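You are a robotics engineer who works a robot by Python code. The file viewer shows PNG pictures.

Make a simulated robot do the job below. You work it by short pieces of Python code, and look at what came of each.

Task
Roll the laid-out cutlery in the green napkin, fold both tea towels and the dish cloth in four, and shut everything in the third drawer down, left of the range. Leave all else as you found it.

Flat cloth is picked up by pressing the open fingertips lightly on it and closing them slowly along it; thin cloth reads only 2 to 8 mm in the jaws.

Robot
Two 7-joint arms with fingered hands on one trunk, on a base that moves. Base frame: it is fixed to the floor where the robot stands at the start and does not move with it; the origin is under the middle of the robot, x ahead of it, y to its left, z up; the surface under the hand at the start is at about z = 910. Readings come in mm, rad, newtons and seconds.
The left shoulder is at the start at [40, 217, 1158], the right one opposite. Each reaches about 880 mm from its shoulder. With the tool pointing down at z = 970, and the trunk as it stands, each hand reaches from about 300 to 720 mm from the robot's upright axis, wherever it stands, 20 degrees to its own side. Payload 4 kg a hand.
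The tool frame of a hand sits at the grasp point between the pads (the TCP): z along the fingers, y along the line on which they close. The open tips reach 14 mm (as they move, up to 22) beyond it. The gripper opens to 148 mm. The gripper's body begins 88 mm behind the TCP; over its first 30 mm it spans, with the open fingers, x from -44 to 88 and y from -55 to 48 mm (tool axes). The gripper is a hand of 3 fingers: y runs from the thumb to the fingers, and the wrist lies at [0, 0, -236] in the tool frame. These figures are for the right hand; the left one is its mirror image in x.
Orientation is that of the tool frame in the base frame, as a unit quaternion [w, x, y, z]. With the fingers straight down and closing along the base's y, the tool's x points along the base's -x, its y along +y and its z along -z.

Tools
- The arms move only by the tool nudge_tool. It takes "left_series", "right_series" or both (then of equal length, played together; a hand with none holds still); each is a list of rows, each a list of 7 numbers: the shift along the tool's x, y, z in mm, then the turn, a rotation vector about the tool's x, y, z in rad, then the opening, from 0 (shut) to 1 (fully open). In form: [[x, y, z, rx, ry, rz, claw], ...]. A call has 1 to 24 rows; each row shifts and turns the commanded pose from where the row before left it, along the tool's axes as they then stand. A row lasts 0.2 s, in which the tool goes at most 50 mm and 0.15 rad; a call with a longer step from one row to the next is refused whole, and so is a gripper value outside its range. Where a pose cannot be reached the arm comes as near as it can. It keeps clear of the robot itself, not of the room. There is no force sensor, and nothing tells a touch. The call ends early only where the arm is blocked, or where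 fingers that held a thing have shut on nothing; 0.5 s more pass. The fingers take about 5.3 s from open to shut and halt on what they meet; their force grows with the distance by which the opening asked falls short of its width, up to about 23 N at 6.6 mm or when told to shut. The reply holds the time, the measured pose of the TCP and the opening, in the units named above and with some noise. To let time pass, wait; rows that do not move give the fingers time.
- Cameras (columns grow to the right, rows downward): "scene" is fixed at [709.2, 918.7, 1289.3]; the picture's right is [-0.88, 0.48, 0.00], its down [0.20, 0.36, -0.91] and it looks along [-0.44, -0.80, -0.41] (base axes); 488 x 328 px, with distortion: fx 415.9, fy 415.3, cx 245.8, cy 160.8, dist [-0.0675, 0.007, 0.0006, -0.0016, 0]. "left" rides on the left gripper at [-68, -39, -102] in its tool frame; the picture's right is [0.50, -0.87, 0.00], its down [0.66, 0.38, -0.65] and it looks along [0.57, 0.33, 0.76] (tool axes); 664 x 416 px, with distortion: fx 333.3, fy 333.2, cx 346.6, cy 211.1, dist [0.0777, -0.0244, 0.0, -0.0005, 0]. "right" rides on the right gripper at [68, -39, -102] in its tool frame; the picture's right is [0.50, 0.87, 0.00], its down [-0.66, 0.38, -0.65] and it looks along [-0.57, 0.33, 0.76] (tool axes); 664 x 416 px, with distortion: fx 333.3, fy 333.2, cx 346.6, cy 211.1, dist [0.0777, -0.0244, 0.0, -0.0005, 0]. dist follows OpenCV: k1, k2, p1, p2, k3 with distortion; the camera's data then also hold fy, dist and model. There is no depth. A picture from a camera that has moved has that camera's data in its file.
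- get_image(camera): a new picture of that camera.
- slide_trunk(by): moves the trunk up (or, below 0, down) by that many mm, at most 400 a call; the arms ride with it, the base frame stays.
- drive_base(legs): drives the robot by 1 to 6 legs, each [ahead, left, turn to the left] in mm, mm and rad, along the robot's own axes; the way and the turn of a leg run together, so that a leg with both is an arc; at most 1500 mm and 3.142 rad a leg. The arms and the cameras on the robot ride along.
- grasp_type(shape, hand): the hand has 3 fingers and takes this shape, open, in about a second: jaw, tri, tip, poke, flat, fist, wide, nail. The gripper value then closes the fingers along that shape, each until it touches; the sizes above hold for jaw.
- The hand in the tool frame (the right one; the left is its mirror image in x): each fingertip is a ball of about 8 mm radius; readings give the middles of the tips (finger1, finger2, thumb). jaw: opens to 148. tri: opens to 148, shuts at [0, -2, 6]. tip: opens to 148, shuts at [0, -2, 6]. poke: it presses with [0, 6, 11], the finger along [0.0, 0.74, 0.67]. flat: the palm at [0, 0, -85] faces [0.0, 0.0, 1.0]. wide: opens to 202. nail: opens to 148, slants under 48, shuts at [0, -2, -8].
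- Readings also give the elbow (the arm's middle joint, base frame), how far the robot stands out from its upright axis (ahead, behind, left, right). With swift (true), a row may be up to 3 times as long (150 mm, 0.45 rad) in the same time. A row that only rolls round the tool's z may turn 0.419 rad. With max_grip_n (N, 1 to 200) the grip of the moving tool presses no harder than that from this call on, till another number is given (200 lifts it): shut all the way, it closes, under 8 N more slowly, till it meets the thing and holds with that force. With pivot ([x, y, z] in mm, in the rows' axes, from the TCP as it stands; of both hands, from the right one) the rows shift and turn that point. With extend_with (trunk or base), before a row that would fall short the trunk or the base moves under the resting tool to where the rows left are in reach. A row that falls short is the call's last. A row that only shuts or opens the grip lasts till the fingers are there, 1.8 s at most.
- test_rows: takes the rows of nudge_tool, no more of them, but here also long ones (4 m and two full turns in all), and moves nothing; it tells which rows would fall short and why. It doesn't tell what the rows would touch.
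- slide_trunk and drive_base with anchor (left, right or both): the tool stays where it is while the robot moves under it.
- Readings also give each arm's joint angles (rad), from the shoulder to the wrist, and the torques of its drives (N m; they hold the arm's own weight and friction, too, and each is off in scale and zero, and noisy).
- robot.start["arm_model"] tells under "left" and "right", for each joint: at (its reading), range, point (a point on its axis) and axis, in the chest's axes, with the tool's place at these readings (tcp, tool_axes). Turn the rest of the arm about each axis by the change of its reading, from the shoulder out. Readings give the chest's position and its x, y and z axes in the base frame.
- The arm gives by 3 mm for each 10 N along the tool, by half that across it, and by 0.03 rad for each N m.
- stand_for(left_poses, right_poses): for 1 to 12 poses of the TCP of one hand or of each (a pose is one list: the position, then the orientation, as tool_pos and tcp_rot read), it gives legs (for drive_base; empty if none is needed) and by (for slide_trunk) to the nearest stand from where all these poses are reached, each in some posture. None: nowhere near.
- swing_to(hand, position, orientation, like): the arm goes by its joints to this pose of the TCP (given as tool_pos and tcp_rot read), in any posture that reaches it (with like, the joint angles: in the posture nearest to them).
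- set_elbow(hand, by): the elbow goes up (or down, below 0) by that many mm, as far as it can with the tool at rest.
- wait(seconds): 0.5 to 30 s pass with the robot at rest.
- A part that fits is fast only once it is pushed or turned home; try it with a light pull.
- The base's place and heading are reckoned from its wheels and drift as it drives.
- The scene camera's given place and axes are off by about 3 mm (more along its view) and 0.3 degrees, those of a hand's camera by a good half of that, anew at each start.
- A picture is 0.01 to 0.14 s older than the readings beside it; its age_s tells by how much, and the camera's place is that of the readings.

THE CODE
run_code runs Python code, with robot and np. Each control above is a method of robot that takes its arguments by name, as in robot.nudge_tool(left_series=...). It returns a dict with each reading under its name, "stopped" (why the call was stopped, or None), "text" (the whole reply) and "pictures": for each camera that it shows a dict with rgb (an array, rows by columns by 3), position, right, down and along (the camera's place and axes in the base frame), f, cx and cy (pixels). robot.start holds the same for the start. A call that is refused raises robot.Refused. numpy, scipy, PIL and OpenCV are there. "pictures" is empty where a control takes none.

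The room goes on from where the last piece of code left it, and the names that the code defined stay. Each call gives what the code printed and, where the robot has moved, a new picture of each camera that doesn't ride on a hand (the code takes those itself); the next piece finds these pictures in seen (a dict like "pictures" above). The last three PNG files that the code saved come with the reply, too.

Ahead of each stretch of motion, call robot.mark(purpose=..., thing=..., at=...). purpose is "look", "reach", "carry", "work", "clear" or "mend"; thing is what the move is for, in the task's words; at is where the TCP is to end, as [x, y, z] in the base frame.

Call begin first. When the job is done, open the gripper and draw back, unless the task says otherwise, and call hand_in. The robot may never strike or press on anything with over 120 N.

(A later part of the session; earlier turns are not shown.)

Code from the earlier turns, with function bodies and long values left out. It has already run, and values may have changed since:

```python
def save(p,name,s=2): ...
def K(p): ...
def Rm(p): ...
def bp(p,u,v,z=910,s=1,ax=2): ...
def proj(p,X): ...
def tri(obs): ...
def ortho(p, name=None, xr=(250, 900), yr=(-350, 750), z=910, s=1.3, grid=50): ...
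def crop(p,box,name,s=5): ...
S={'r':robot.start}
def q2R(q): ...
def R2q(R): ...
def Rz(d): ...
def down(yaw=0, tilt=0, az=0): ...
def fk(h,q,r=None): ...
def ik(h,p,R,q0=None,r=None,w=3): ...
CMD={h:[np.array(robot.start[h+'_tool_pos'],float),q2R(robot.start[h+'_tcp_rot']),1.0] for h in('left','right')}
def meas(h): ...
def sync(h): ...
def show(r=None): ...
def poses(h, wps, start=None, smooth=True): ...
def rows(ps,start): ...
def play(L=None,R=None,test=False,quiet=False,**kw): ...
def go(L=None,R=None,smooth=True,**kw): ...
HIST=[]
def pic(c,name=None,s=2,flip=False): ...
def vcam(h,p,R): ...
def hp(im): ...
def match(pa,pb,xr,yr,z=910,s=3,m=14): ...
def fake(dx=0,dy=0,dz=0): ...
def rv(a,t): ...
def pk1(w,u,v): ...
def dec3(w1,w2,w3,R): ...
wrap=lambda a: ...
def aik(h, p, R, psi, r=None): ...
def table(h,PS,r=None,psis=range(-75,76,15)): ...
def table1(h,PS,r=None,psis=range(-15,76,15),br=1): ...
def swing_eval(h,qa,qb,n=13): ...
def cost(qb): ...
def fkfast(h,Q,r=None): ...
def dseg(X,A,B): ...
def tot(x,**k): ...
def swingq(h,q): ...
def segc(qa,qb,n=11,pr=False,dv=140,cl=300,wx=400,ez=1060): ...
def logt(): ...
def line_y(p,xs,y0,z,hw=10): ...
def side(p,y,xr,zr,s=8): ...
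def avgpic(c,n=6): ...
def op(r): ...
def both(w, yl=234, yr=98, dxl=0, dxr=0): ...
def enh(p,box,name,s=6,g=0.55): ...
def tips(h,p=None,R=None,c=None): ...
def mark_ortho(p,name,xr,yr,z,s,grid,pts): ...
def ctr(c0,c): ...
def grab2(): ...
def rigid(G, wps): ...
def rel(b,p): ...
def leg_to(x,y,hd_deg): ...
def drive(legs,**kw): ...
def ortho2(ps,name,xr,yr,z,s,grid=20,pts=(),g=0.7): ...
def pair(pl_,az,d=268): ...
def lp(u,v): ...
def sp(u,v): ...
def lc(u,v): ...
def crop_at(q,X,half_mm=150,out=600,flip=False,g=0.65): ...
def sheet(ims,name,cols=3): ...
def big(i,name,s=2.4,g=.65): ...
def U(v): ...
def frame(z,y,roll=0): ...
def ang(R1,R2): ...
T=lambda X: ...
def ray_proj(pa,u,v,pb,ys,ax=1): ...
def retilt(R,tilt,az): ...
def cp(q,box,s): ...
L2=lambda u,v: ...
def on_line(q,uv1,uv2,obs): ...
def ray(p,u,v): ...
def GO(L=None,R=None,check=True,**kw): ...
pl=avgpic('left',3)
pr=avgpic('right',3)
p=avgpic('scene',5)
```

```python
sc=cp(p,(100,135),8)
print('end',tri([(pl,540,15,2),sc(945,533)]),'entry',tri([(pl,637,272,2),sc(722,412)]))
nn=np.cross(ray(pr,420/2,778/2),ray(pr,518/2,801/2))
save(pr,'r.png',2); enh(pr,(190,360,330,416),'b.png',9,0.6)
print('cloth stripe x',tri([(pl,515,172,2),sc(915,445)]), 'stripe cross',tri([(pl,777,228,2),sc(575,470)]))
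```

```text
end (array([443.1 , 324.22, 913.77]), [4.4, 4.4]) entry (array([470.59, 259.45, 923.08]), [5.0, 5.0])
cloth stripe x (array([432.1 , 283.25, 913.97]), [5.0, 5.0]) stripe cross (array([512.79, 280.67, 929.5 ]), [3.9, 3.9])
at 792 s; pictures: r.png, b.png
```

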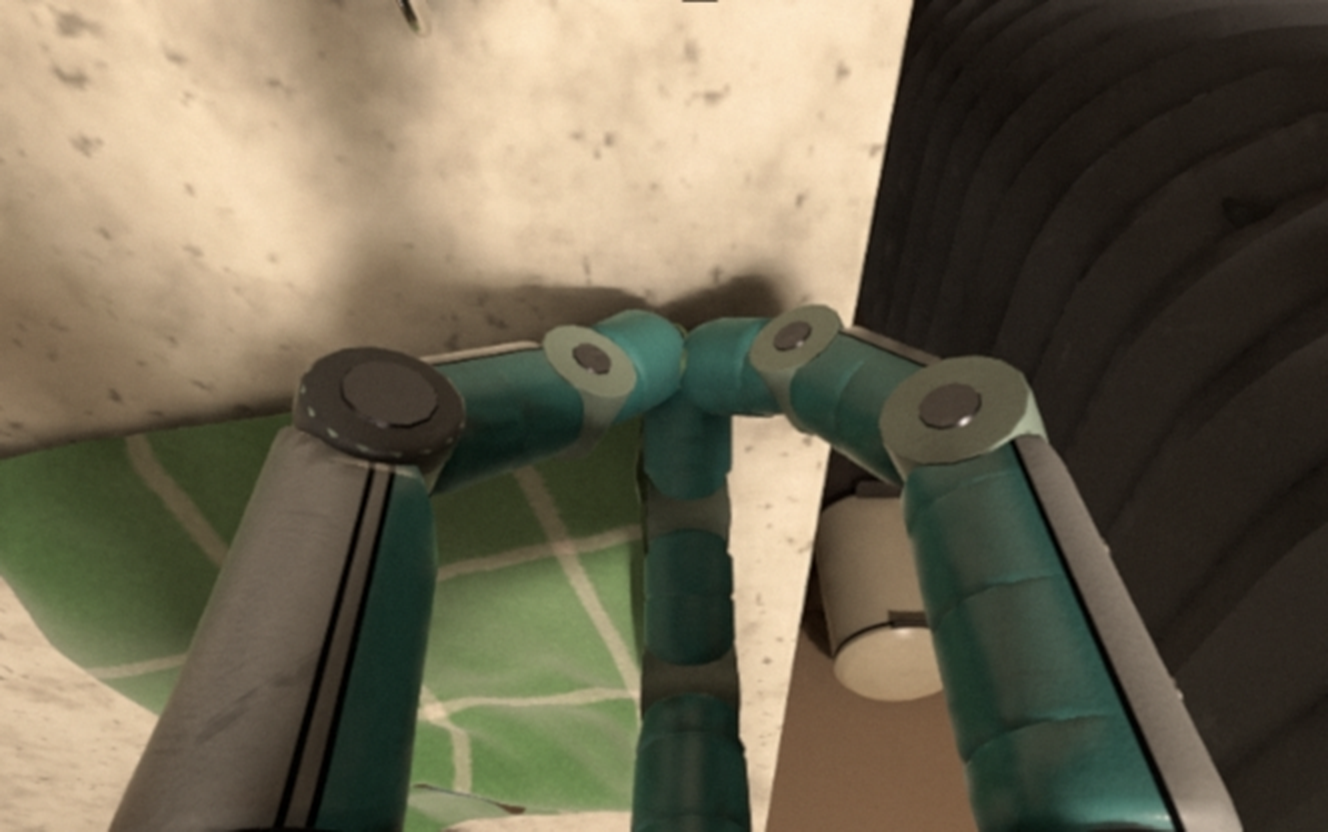

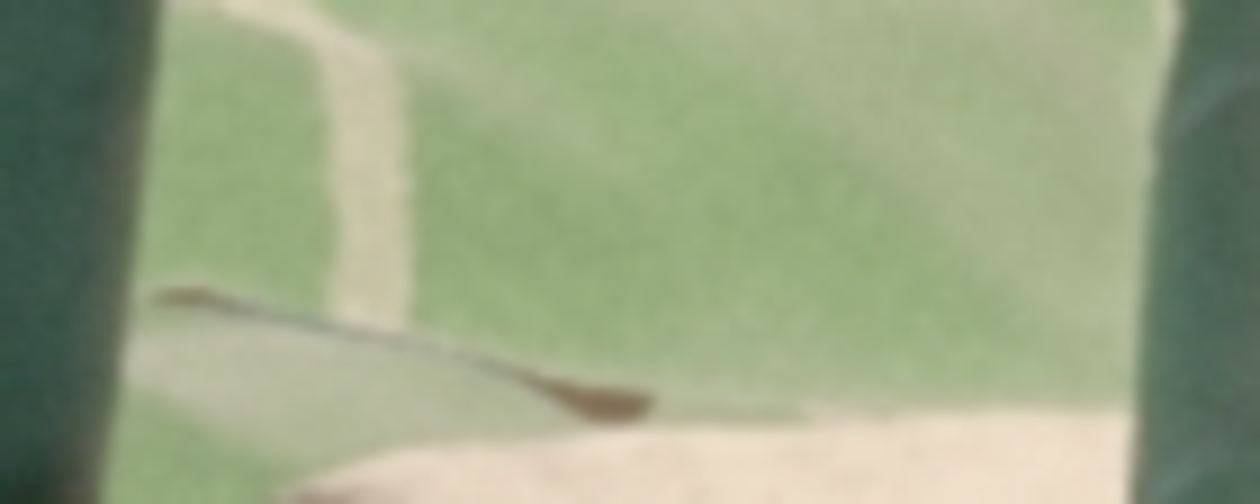

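```python
r=robot.grasp_type(shape='nail',hand='left'); S['r']=r; CMD['left'][2]=1.0
e0=bp(pl,540,15,916,2); e1=bp(pl,637,272,924,2); print(e0,e1)
dd=(e1-e0)[:2]; dd/=np.linalg.norm(dd); azf=np.degrees(np.arctan2(dd[1],dd[0])); print(azf)
g=e0[:2]+dd*27; Rp=down(azf,0,0); tc=np.array([g[0],g[1],0])+Rp@np.array([0,3.5,0]); print(g,tc)
r=GO(L=[([tc[0]+10,tc[1]-5,985],down(28,0,0),0.6,7),([tc[0],tc[1],945],Rp,0.2,8)],swift=True)
r=GO(L=[([tc[0],tc[1],930],None,0.185,3)])
pl=avgpic('left',3); save(pl,'l.png',2); print(r['left_fingertips'])
```

```text
[447.71 323.14 916.  ] [474.96 257.28 924.  ]
-67.52436687309088
[458.03 298.19] [461.27 299.53   0.  ]
L [461.5 299.4 944.7] err [ 0.23 -0.13 -0.3 ] [-0.2  0.5 -0. ] w 30.7 q [ 2.    0.42 -2.08  1.88 -1.65  1.37 -1.85] elb [359.0, 541.0, 1286.0]
R [363.2  56.6 933.8] err [ 1.2 -0.4 -0.2] [ 0.1 -0.1 -0.1] w 12.0 q [ 1.98  0.61 -2.01  2.31 -1.86  1.43  1.73] elb [338.0, -205.0, 1268.0]
t 797.0 stopped None base [3.4, 197.2, 0.006] chest [7.4, 197.1, 1153.6]
L [460.9 299.1 929.5] err [-0.37 -0.43 -0.5 ] [-0.2  0.5  0.2] w 26.9 q [ 1.98  0.42 -2.09  1.89 -1.67  1.34 -1.82] elb [363.0, 540.0, 1276.0]
R [363.2  56.6 933.7] err [ 1.2 -0.4 -0.3] [ 0.1 -0.1 -0.1] w 12.0 q [ 1.98  0.61 -2.01  2.31 -1.86  1.43  1.73] elb [338.0, -205.0, 1268.0]
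t 798.5 stopped None base [3.4, 197.2, 0.006] chest [7.5, 197.2, 1153.6]
[[-18.2, 10.4, -8.4], [19.1, 10.2, -8.0], [0.5, -21.8, -7.7]]
at 799 s; pictures: scene, l.png
```

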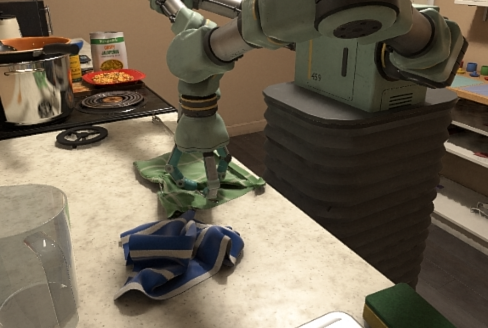

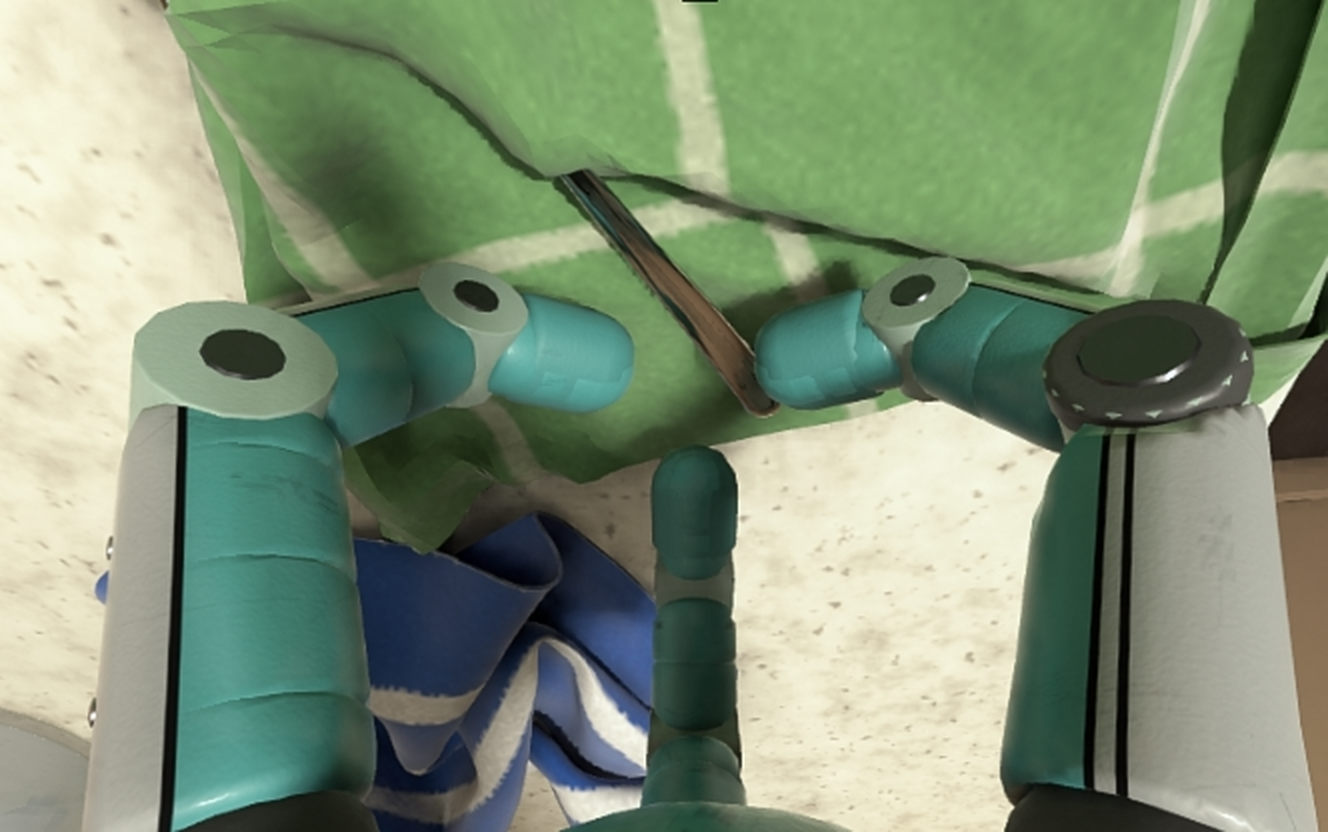

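```python
pl0=[q for c,q in HIST if c=='left'][-4]
E=tri([(pl,768,416,2),(pl0,538,11,2)]); N=tri([(pl,573,174,2),(pl0,637,272,2)]); print(E,N)
C=tri([(pl,712,208,2),(pl0,545,218,2)]); print('cloth',tri([(pl,862,415,2),(pl0,452,-5,2)]))
e0,e1=E[0],N[0]; dd=(e1-e0)/np.linalg.norm(e1-e0); g=e0+dd*27; print(g)
tc=np.array([g[0],g[1],0])+Rp@np.array([0,3.5,0]); zg=max(g[2]-3.5,915.5)
r=GO(L=[([tc[0],tc[1],zg],None,0.185,3),(None,None,0,1)],max_grip_n=7)
r=GO(L=[([tc[0],tc[1]+1,zg+8],None,0,1),([tc[0]-2,tc[1]+5,zg+16],None,0,1)])
pl=pic('left','l.png'); print(r['left_fingertips'])
```

```text
(array([533.  , 318.69, 981.25]), [93.4, 93.4]) (array([ 543.85,  265.99, 1054.19]), [103.2, 103.2])
cloth (array([515.36, 311.68, 981.08]), [85.6, 85.6])
[ 536.23  302.99 1002.97]
L [539.9 303.8 999.2] err [ 0.43 -0.53 -0.27] [-0.3  0.4  0.1] w 0.0 q [ 2.04  0.35 -2.08  1.51 -1.54  1.54 -2.22] elb [362.0, 514.0, 1301.0]
R [363.2  56.5 933.7] err [ 1.2 -0.5 -0.3] [ 0.1 -0.1 -0.1] w 12.0 q [ 1.98  0.61 -2.01  2.31 -1.86  1.43  1.73] elb [338.0, -205.0, 1268.0]
t 801.5 stopped None base [3.4, 197.2, 0.006] chest [7.7, 197.1, 1153.6]
L [ 537.9  308.8 1015.2] err [ 0.43 -0.53 -0.27] [-0.3  0.4  0.1] w 0.0 q [ 2.07  0.36 -2.08  1.51 -1.52  1.57 -2.25] elb [357.0, 518.0, 1310.0]
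R [363.   56.6 933.8] err [ 1.  -0.4 -0.2] [ 0.1 -0.1 -0.1] w 12.0 q [ 1.98  0.61 -2.01  2.31 -1.86  1.43  1.73] elb [338.0, -205.0, 1268.0]
t 802.8 stopped None base [3.4, 197.2, 0.006] chest [7.4, 197.2, 1153.6]
[[-7.1, 3.6, -6.8], [6.4, 3.1, -6.2], [0.7, -8.3, -7.8]]
at 803 s; pictures: scene, l.png
```

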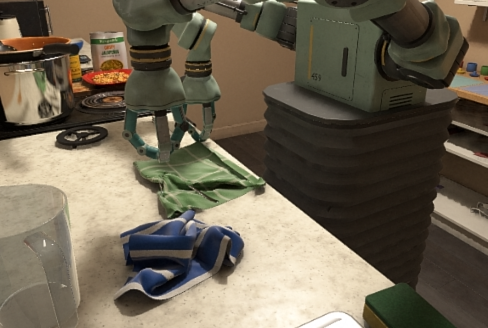

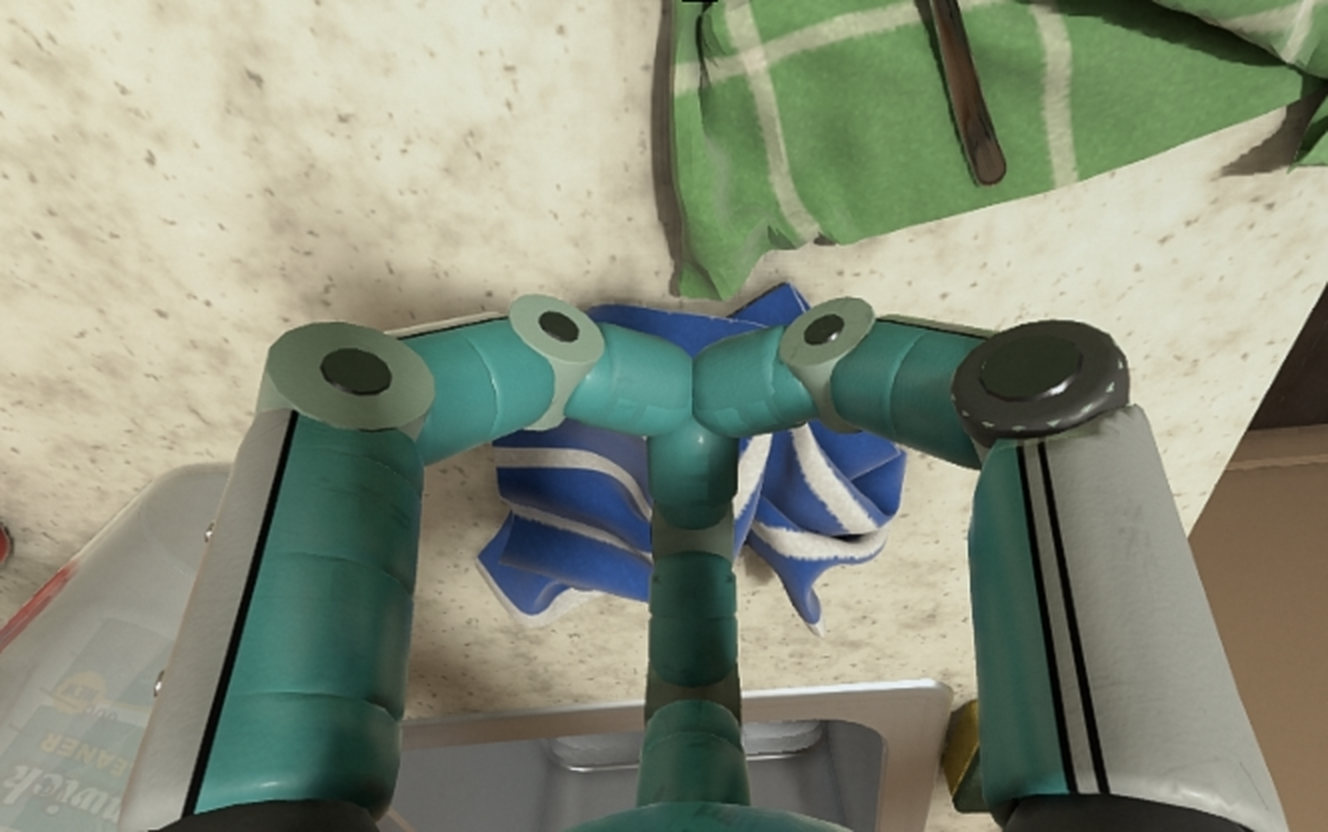

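```python
LL=[q for c,q in HIST if c=='left']
for i in range(1,10): print(i,np.round(LL[-i]['position']))
pa=LL[-2]
print(tri([(pl,990,185,2),(pa,768,416,2)]))
print('cloth edge at stripe',tri([(pl,1066,183,2),(pa,862,415,2)]))
nn=np.cross(ray(pl,988/2,170/2),ray(pl,942/2,5/2))
for uv in [(760,402),(735,365),(700,320),(650,260),(600,205)]:
    d=ray(pa,uv[0]/2,uv[1]/2); o=np.array(pa['position']); t=(np.array(pl['position'])-o)@nn/(d@nn); print(uv,(o+t*d).round(1))
```

```text
1 [ 529.  232. 1118.]
2 [ 452.  222. 1032.]
3 [ 485.  363. 1118.]
4 [ 360.  412. 1039.]
5 [ 524.  414. 1254.]
6 [ 606.  390. 1108.]
7 [ 598.  351. 1031.]
8 [ 594.  394. 1044.]
9 [ 594.  394. 1044.]
(array([446.82, 324.63, 912.23]), [0.5, 0.5])
cloth edge at stripe (array([425.01, 326.7 , 913.24]), [0.2, 0.2])
(760, 402) [447.9 320.9 912.2]
(735, 365) [452.8 309.5 912.3]
(700, 320) [459.  295.8 914.2]
(650, 260) [466.5 279.7 917.5]
(600, 205) [472.7 266.8 921.2]
at 803 s; pictures: none, as the robot has not moved
```

```python
g=np.array([461.5,290.5]); Rp=down(-66,0,0); tc=np.array([g[0],g[1],0])+Rp@np.array([0,3.2,0])
r=GO(L=[([tc[0],tc[1],940],Rp,0.165,5),([tc[0],tc[1],914.6],None,0.165,4),(None,None,0,1)],max_grip_n=6)
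print(r['left_fingertips']); pl=pic('left','l0.png')
r=GO(L=[([tc[0],tc[1]+1,922],None,0,1),([tc[0]-2,tc[1]+4,930],None,0,1)])
pl=pic('left','l.png'); p=avgpic('scene',3); enh(p,(120,135,280,235),'s.png',8,0.7)
```

```text
L [464.  291.2 915.2] err [-0.42 -0.6   0.6 ] [ 0.1  0.4 -0.1] w 1.2 q [ 1.95  0.39 -2.11  1.87 -1.69  1.31 -1.77] elb [370.0, 529.0, 1270.0]
R [363.1  56.5 933.8] err [ 1.1 -0.5 -0.2] [ 0.1 -0.1 -0.1] w 12.0 q [ 1.98  0.61 -2.01  2.31 -1.87  1.43  1.73] elb [338.0, -205.0, 1268.0]
t 806.7 stopped None base [3.4, 197.2, 0.006] chest [7.3, 197.0, 1154.6]
[[-4.7, 2.6, -6.9], [6.1, 2.8, -6.1], [0.0, -14.9, -7.0]]
L [462.1 295.6 930. ] err [-0.32 -0.2   0.  ] [ 0.1  0.4 -0.1] w 1.0 q [ 1.98  0.4  -2.1   1.88 -1.67  1.34 -1.79] elb [365.0, 534.0, 1279.0]
R [363.   56.6 933.9] err [ 1.  -0.4 -0.1] [ 0.1 -0.1 -0.1] w 12.0 q [ 1.98  0.61 -2.01  2.31 -1.87  1.43  1.73] elb [338.0, -205.0, 1268.0]
t 808.8 stopped None base [3.4, 197.2, 0.006] chest [7.3, 197.2, 1154.6]
at 809 s; pictures: scene, l0.png, l.png, s.png
```

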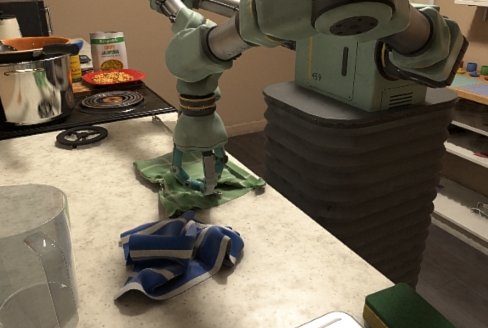

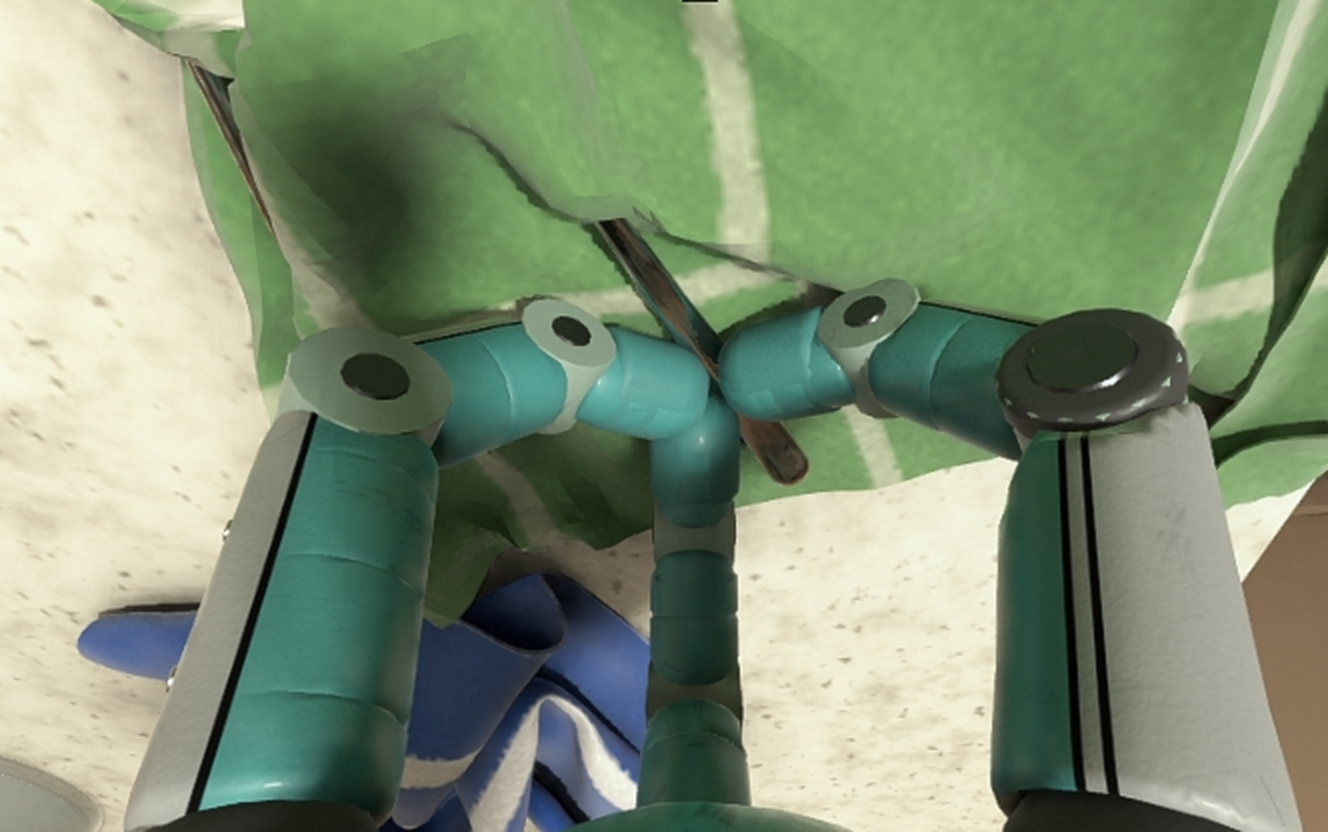

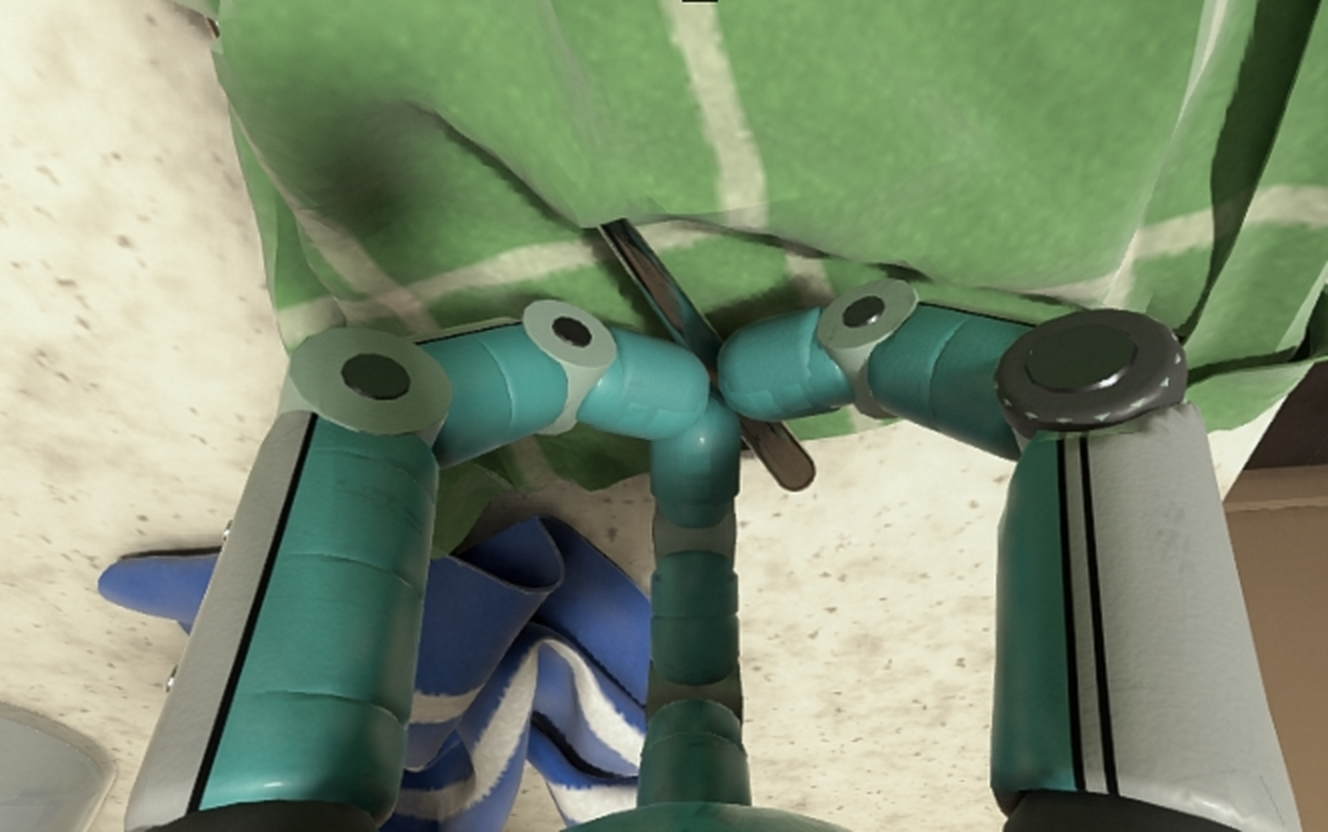

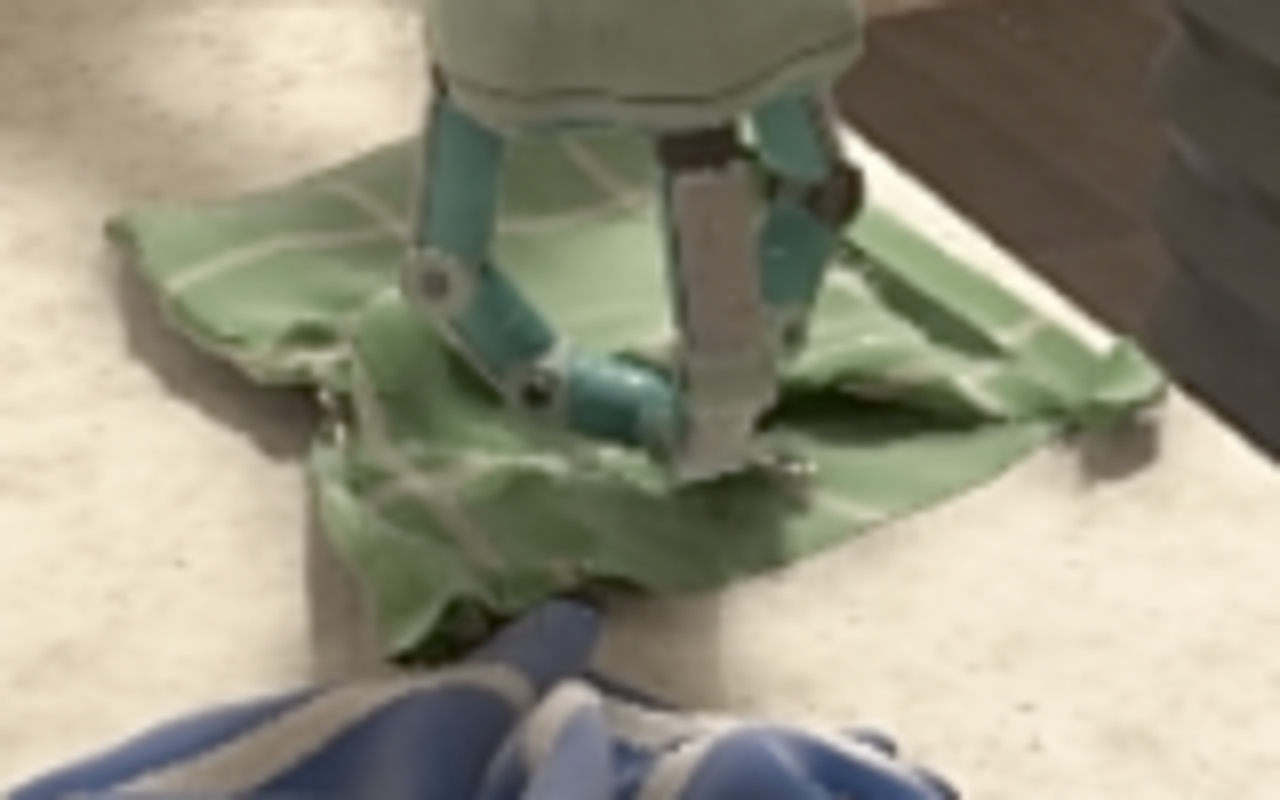

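```python
r=GO(L=[([455,335,955],down(-76,0,0),0,3),([445,415,975],down(-86,0,0),0,7)],R=[([395,45,945],None,0,3),([425,5,955],None,0,7)],max_grip_n=13)
pl=pic('left','l.png'); pr=pic('right','r.png'); p=avgpic('scene',3); enh(p,(110,115,300,245),'s.png',7,0.7)
```

```text
L [445.5 415.6 974.9] err [ 0.5  0.6 -0.1] [-0.3  0.3 -0.1] w 1.9 q [ 2.15  0.72 -2.19  2.   -1.66  1.43 -2.4 ] elb [293.0, 637.0, 1301.0]
R [426.2   4.6 954.4] err [ 1.2 -0.4 -0.6] [ 0.1 -0.1 -0.1] w 9.1 q [ 2.04  0.72 -2.07  2.1  -1.79  1.49  1.36] elb [311.0, -240.0, 1273.0]
t 811.7 stopped None base [3.4, 197.2, 0.006] chest [7.2, 197.6, 1154.6]
at 812 s; pictures: scene, l.png, r.png, s.png
```

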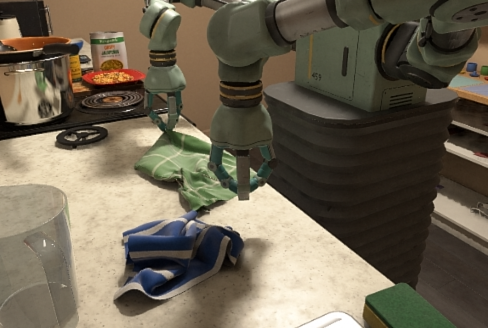

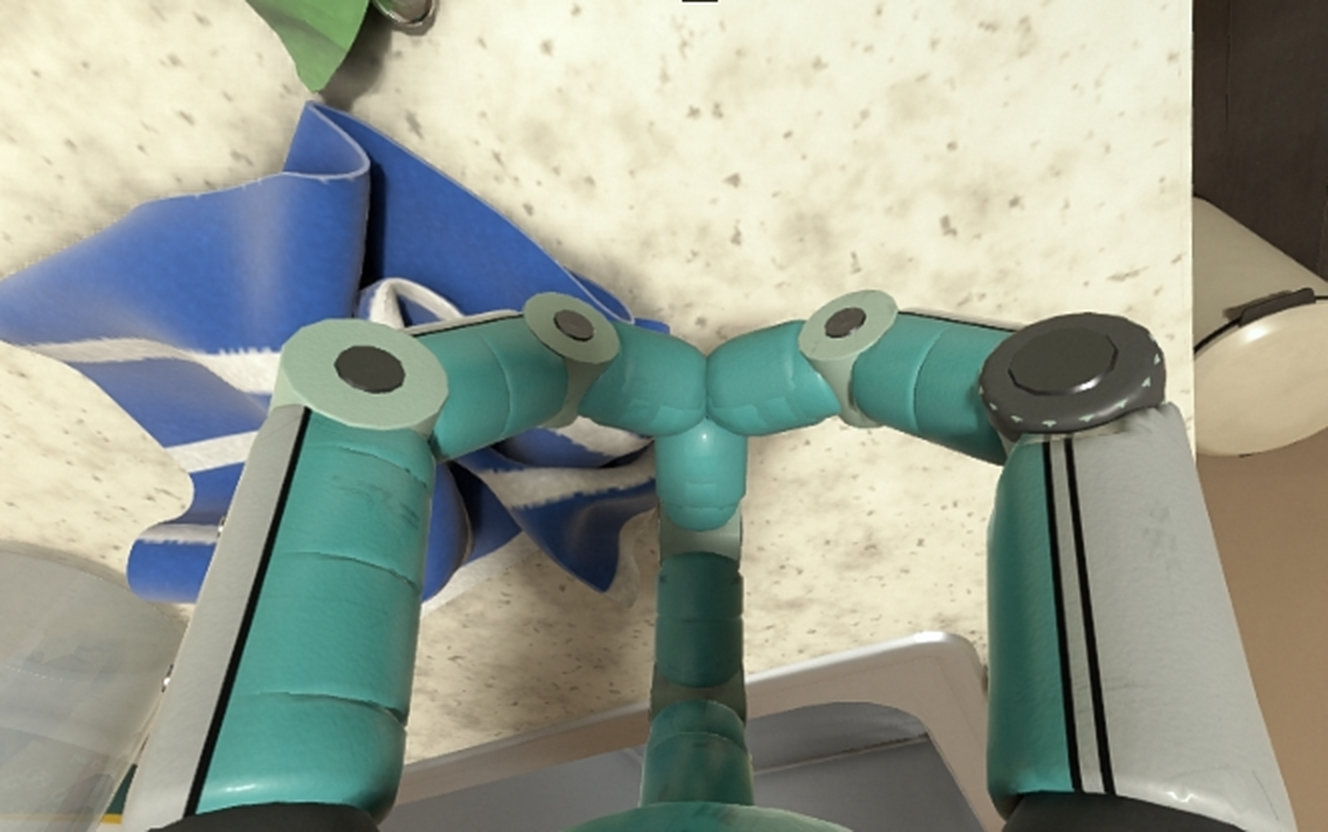

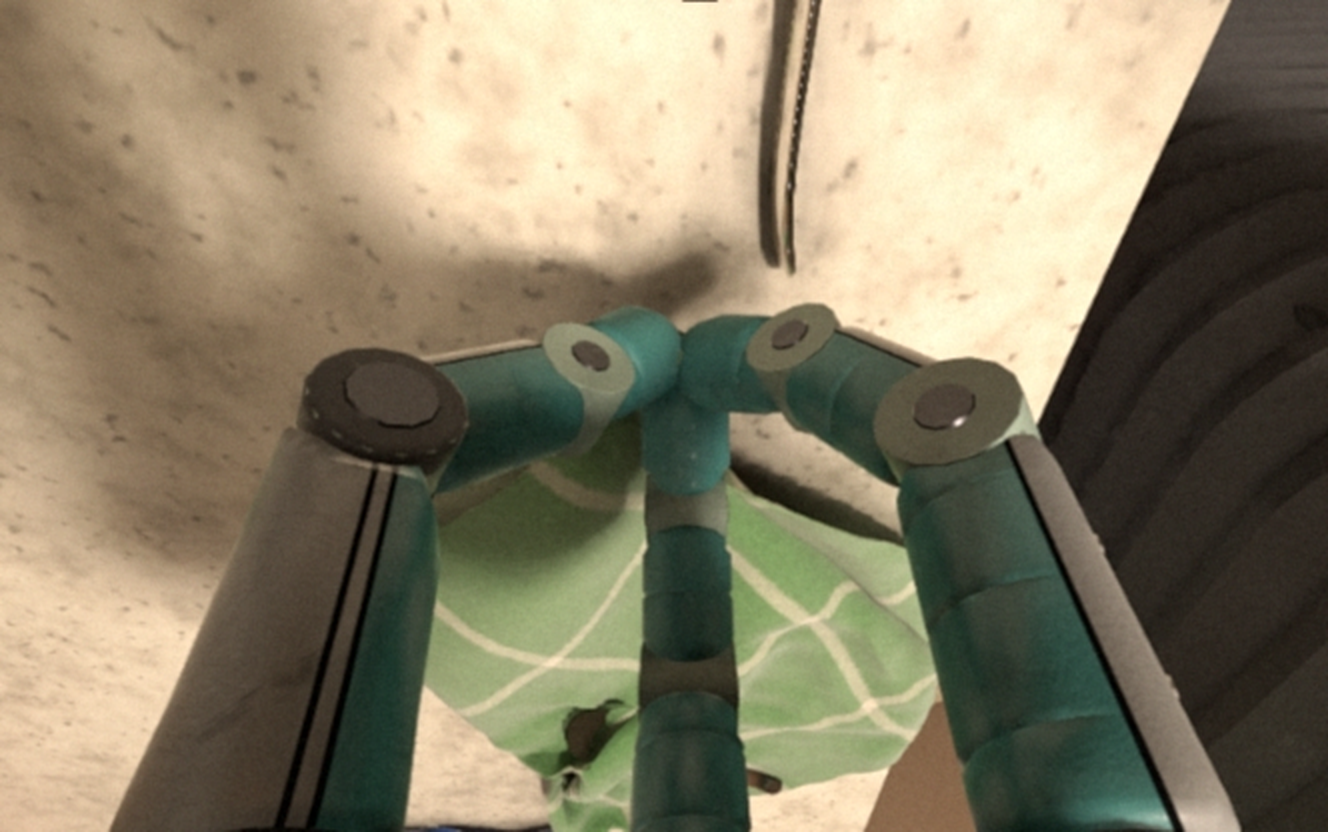

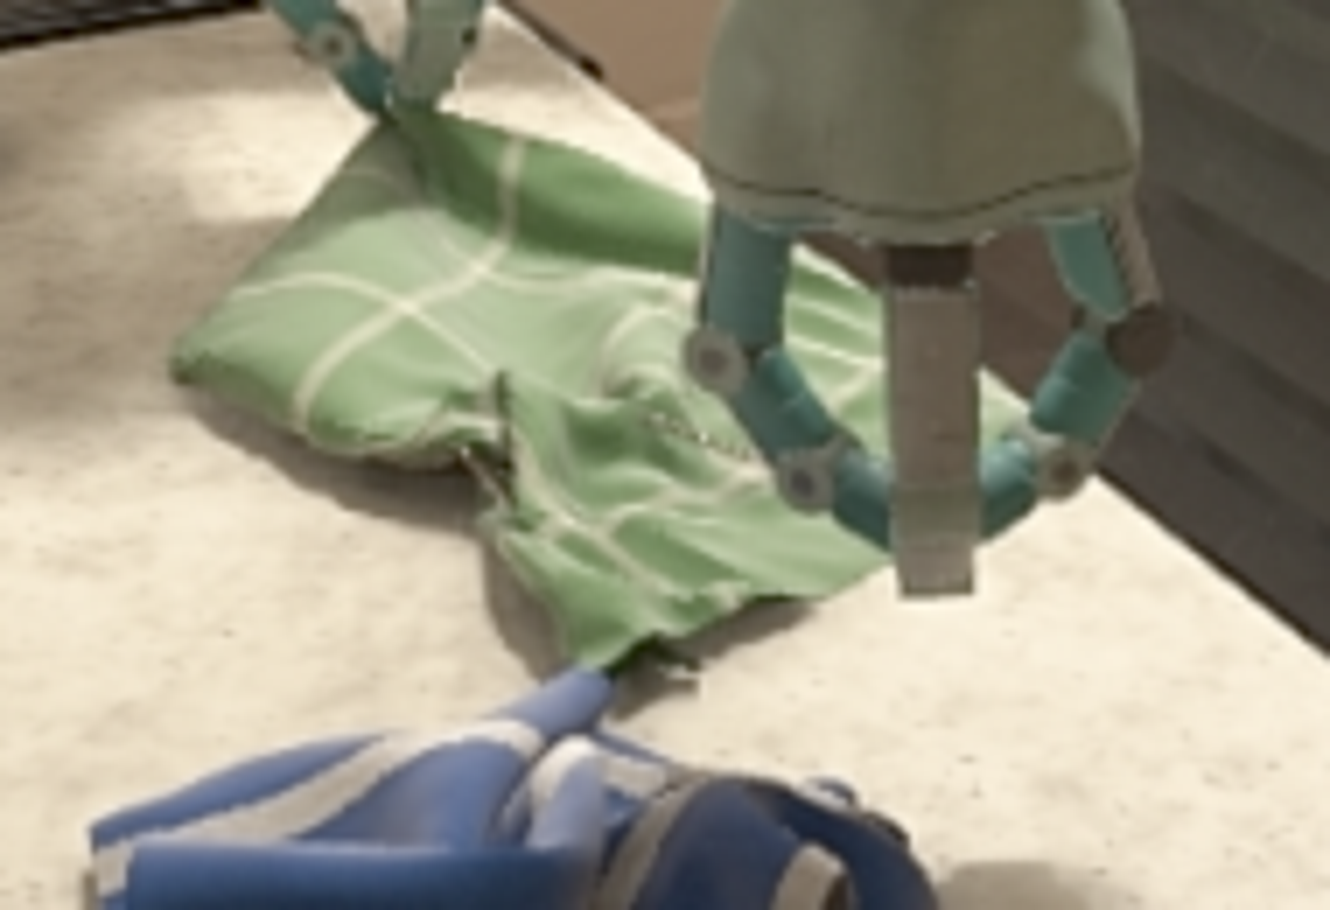

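```python
print([bp(pr,778,786,z,2).round(0) for z in (914,920)],[bp(pr,585,735,z,2).round(0) for z in (922,930)])
r=GO(L=[([440,290,990],down(-50,0,0),0.4,6)])
pl=avgpic('left',3); save(pl,'l.png',2); pr=avgpic('right',3); p=avgpic('scene',4); enh(p,(110,125,280,235),'s.png',8,0.7)
ortho2([pl],'o.png',(340,580),(120,380),920,4.5,grid=20)
```

```text
[array([383., 297., 914.]), array([385., 281., 920.])] [array([474., 223., 922.]), array([471., 206., 930.])]
L [440.4 289.7 989.9] err [ 0.4 -0.3 -0.1] [-0.3  0.2 -0.2] w 57.6 q [ 2.1   0.42 -2.05  1.94 -1.58  1.42 -1.53] elb [345.0, 540.0, 1318.0]
R [425.5   4.7 954.9] err [ 0.5 -0.3 -0.1] [ 0.1 -0.1 -0.1] w 9.1 q [ 2.05  0.72 -2.08  2.1  -1.77  1.47  1.36] elb [310.0, -238.0, 1277.0]
t 813.7 stopped None base [3.4, 197.2, 0.006] chest [7.4, 197.1, 1154.2]
at 814 s; pictures: scene, l.png, s.png, o.png
```

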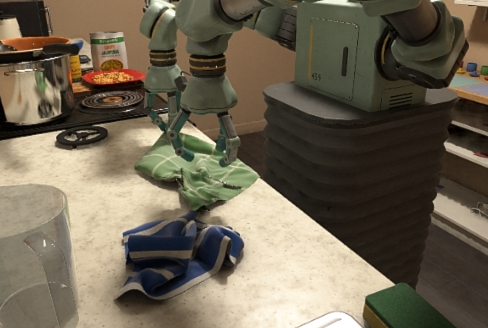

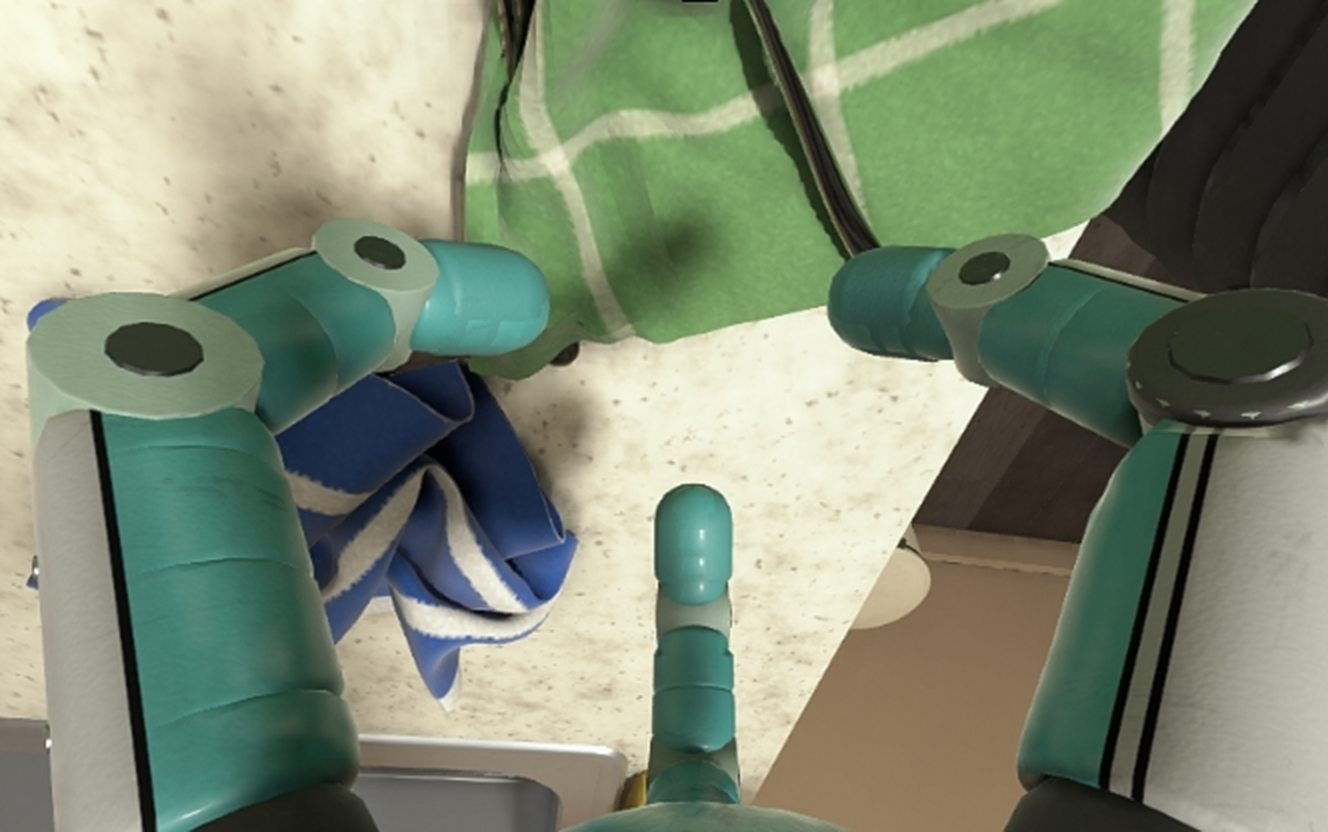

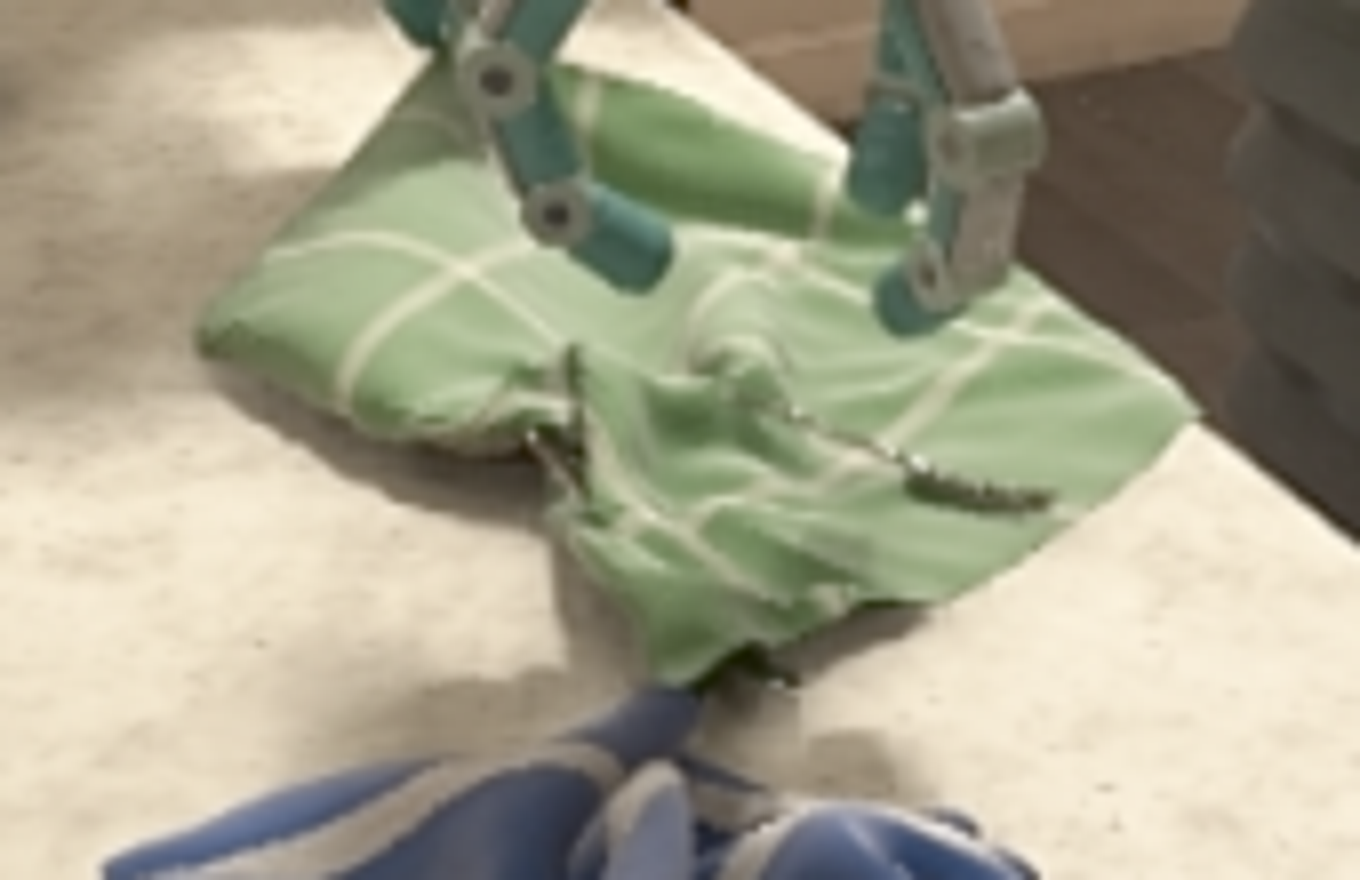

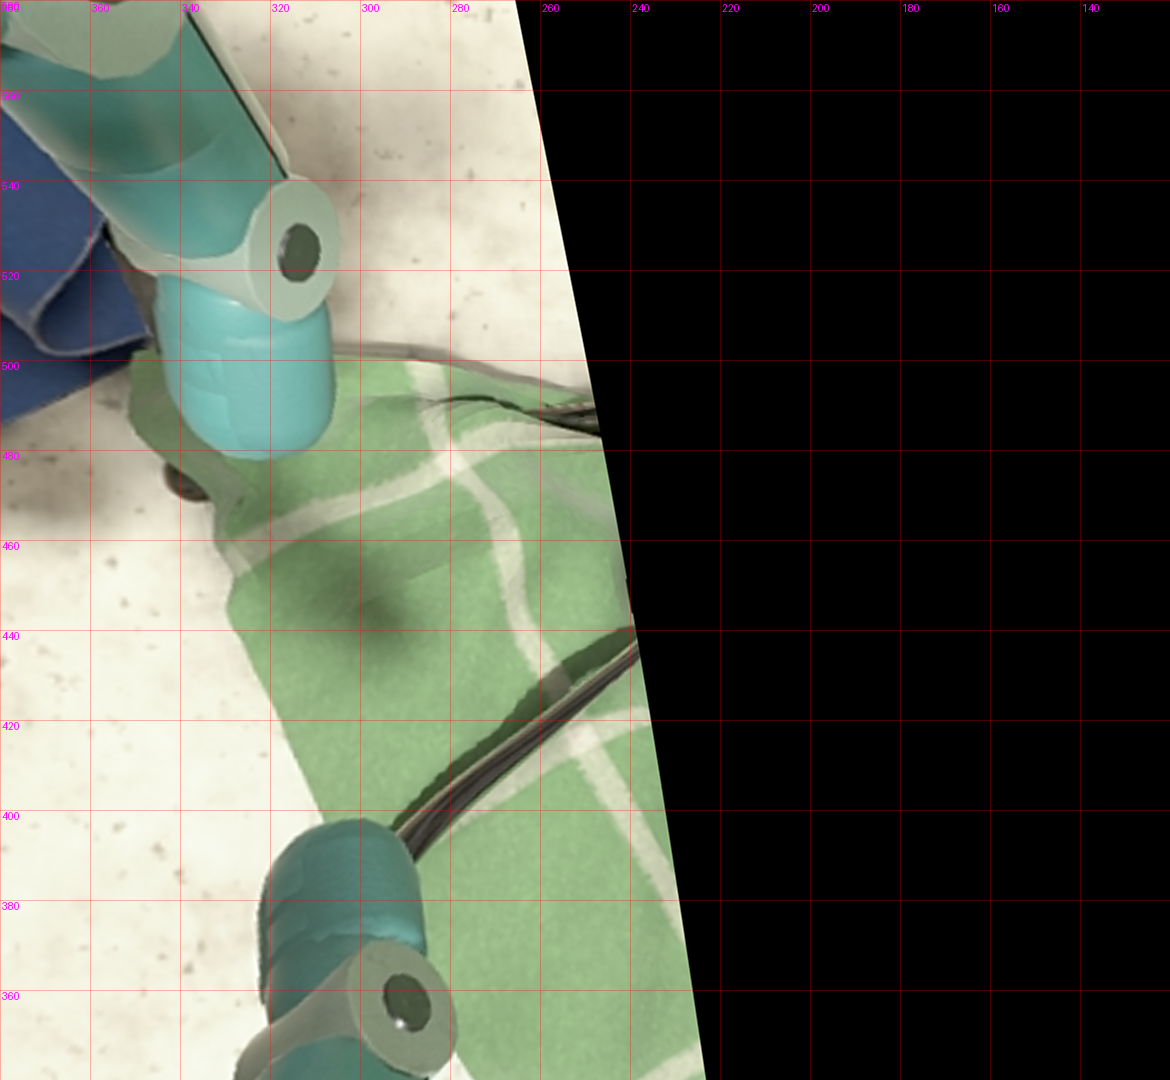

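```python
sc=cp(p,(110,125),8)
nn=np.cross(ray(pl,868/2,245/2),ray(pl,757/2,3/2))
for q_,uv in [(pr,(780/2,786/2)),(pr,(755/2,779/2)),(p,(110+1052/8,125+497/8)),(p,(110+920/8,125+478/8)),(p,(110+800/8,125+415/8))]:
    d=ray(q_,*uv); o=np.array(q_['position']); t=(np.array(pl['position'])-o)@nn/(d@nn); print(np.round(uv),(o+t*d).round(1))
print([bp(pl,*uv,921,2).round(1) for uv in [(868,245),(830,185),(800,110)]])
r=robot.grasp_type(shape='jaw',hand='left'); S['r']=r; CMD['left'][2]=1.0
enh(pr,(260,335,420,416),'b.png',8,0.6)
```

```text
[390. 393.] [380.6 300.6 913.4]
[378. 390.] [394.7 284.5 916.5]
[242. 187.] [378.2 303.3 916.6]
[225. 185.] [400.6 277.9 915.7]
[210. 177.] [421.1 254.4 927.4]
[array([392. , 287.6, 921. ]), array([407.4, 273.5, 921. ]), array([420. , 257.5, 921. ])]
at 815 s; pictures: scene, b.png
```

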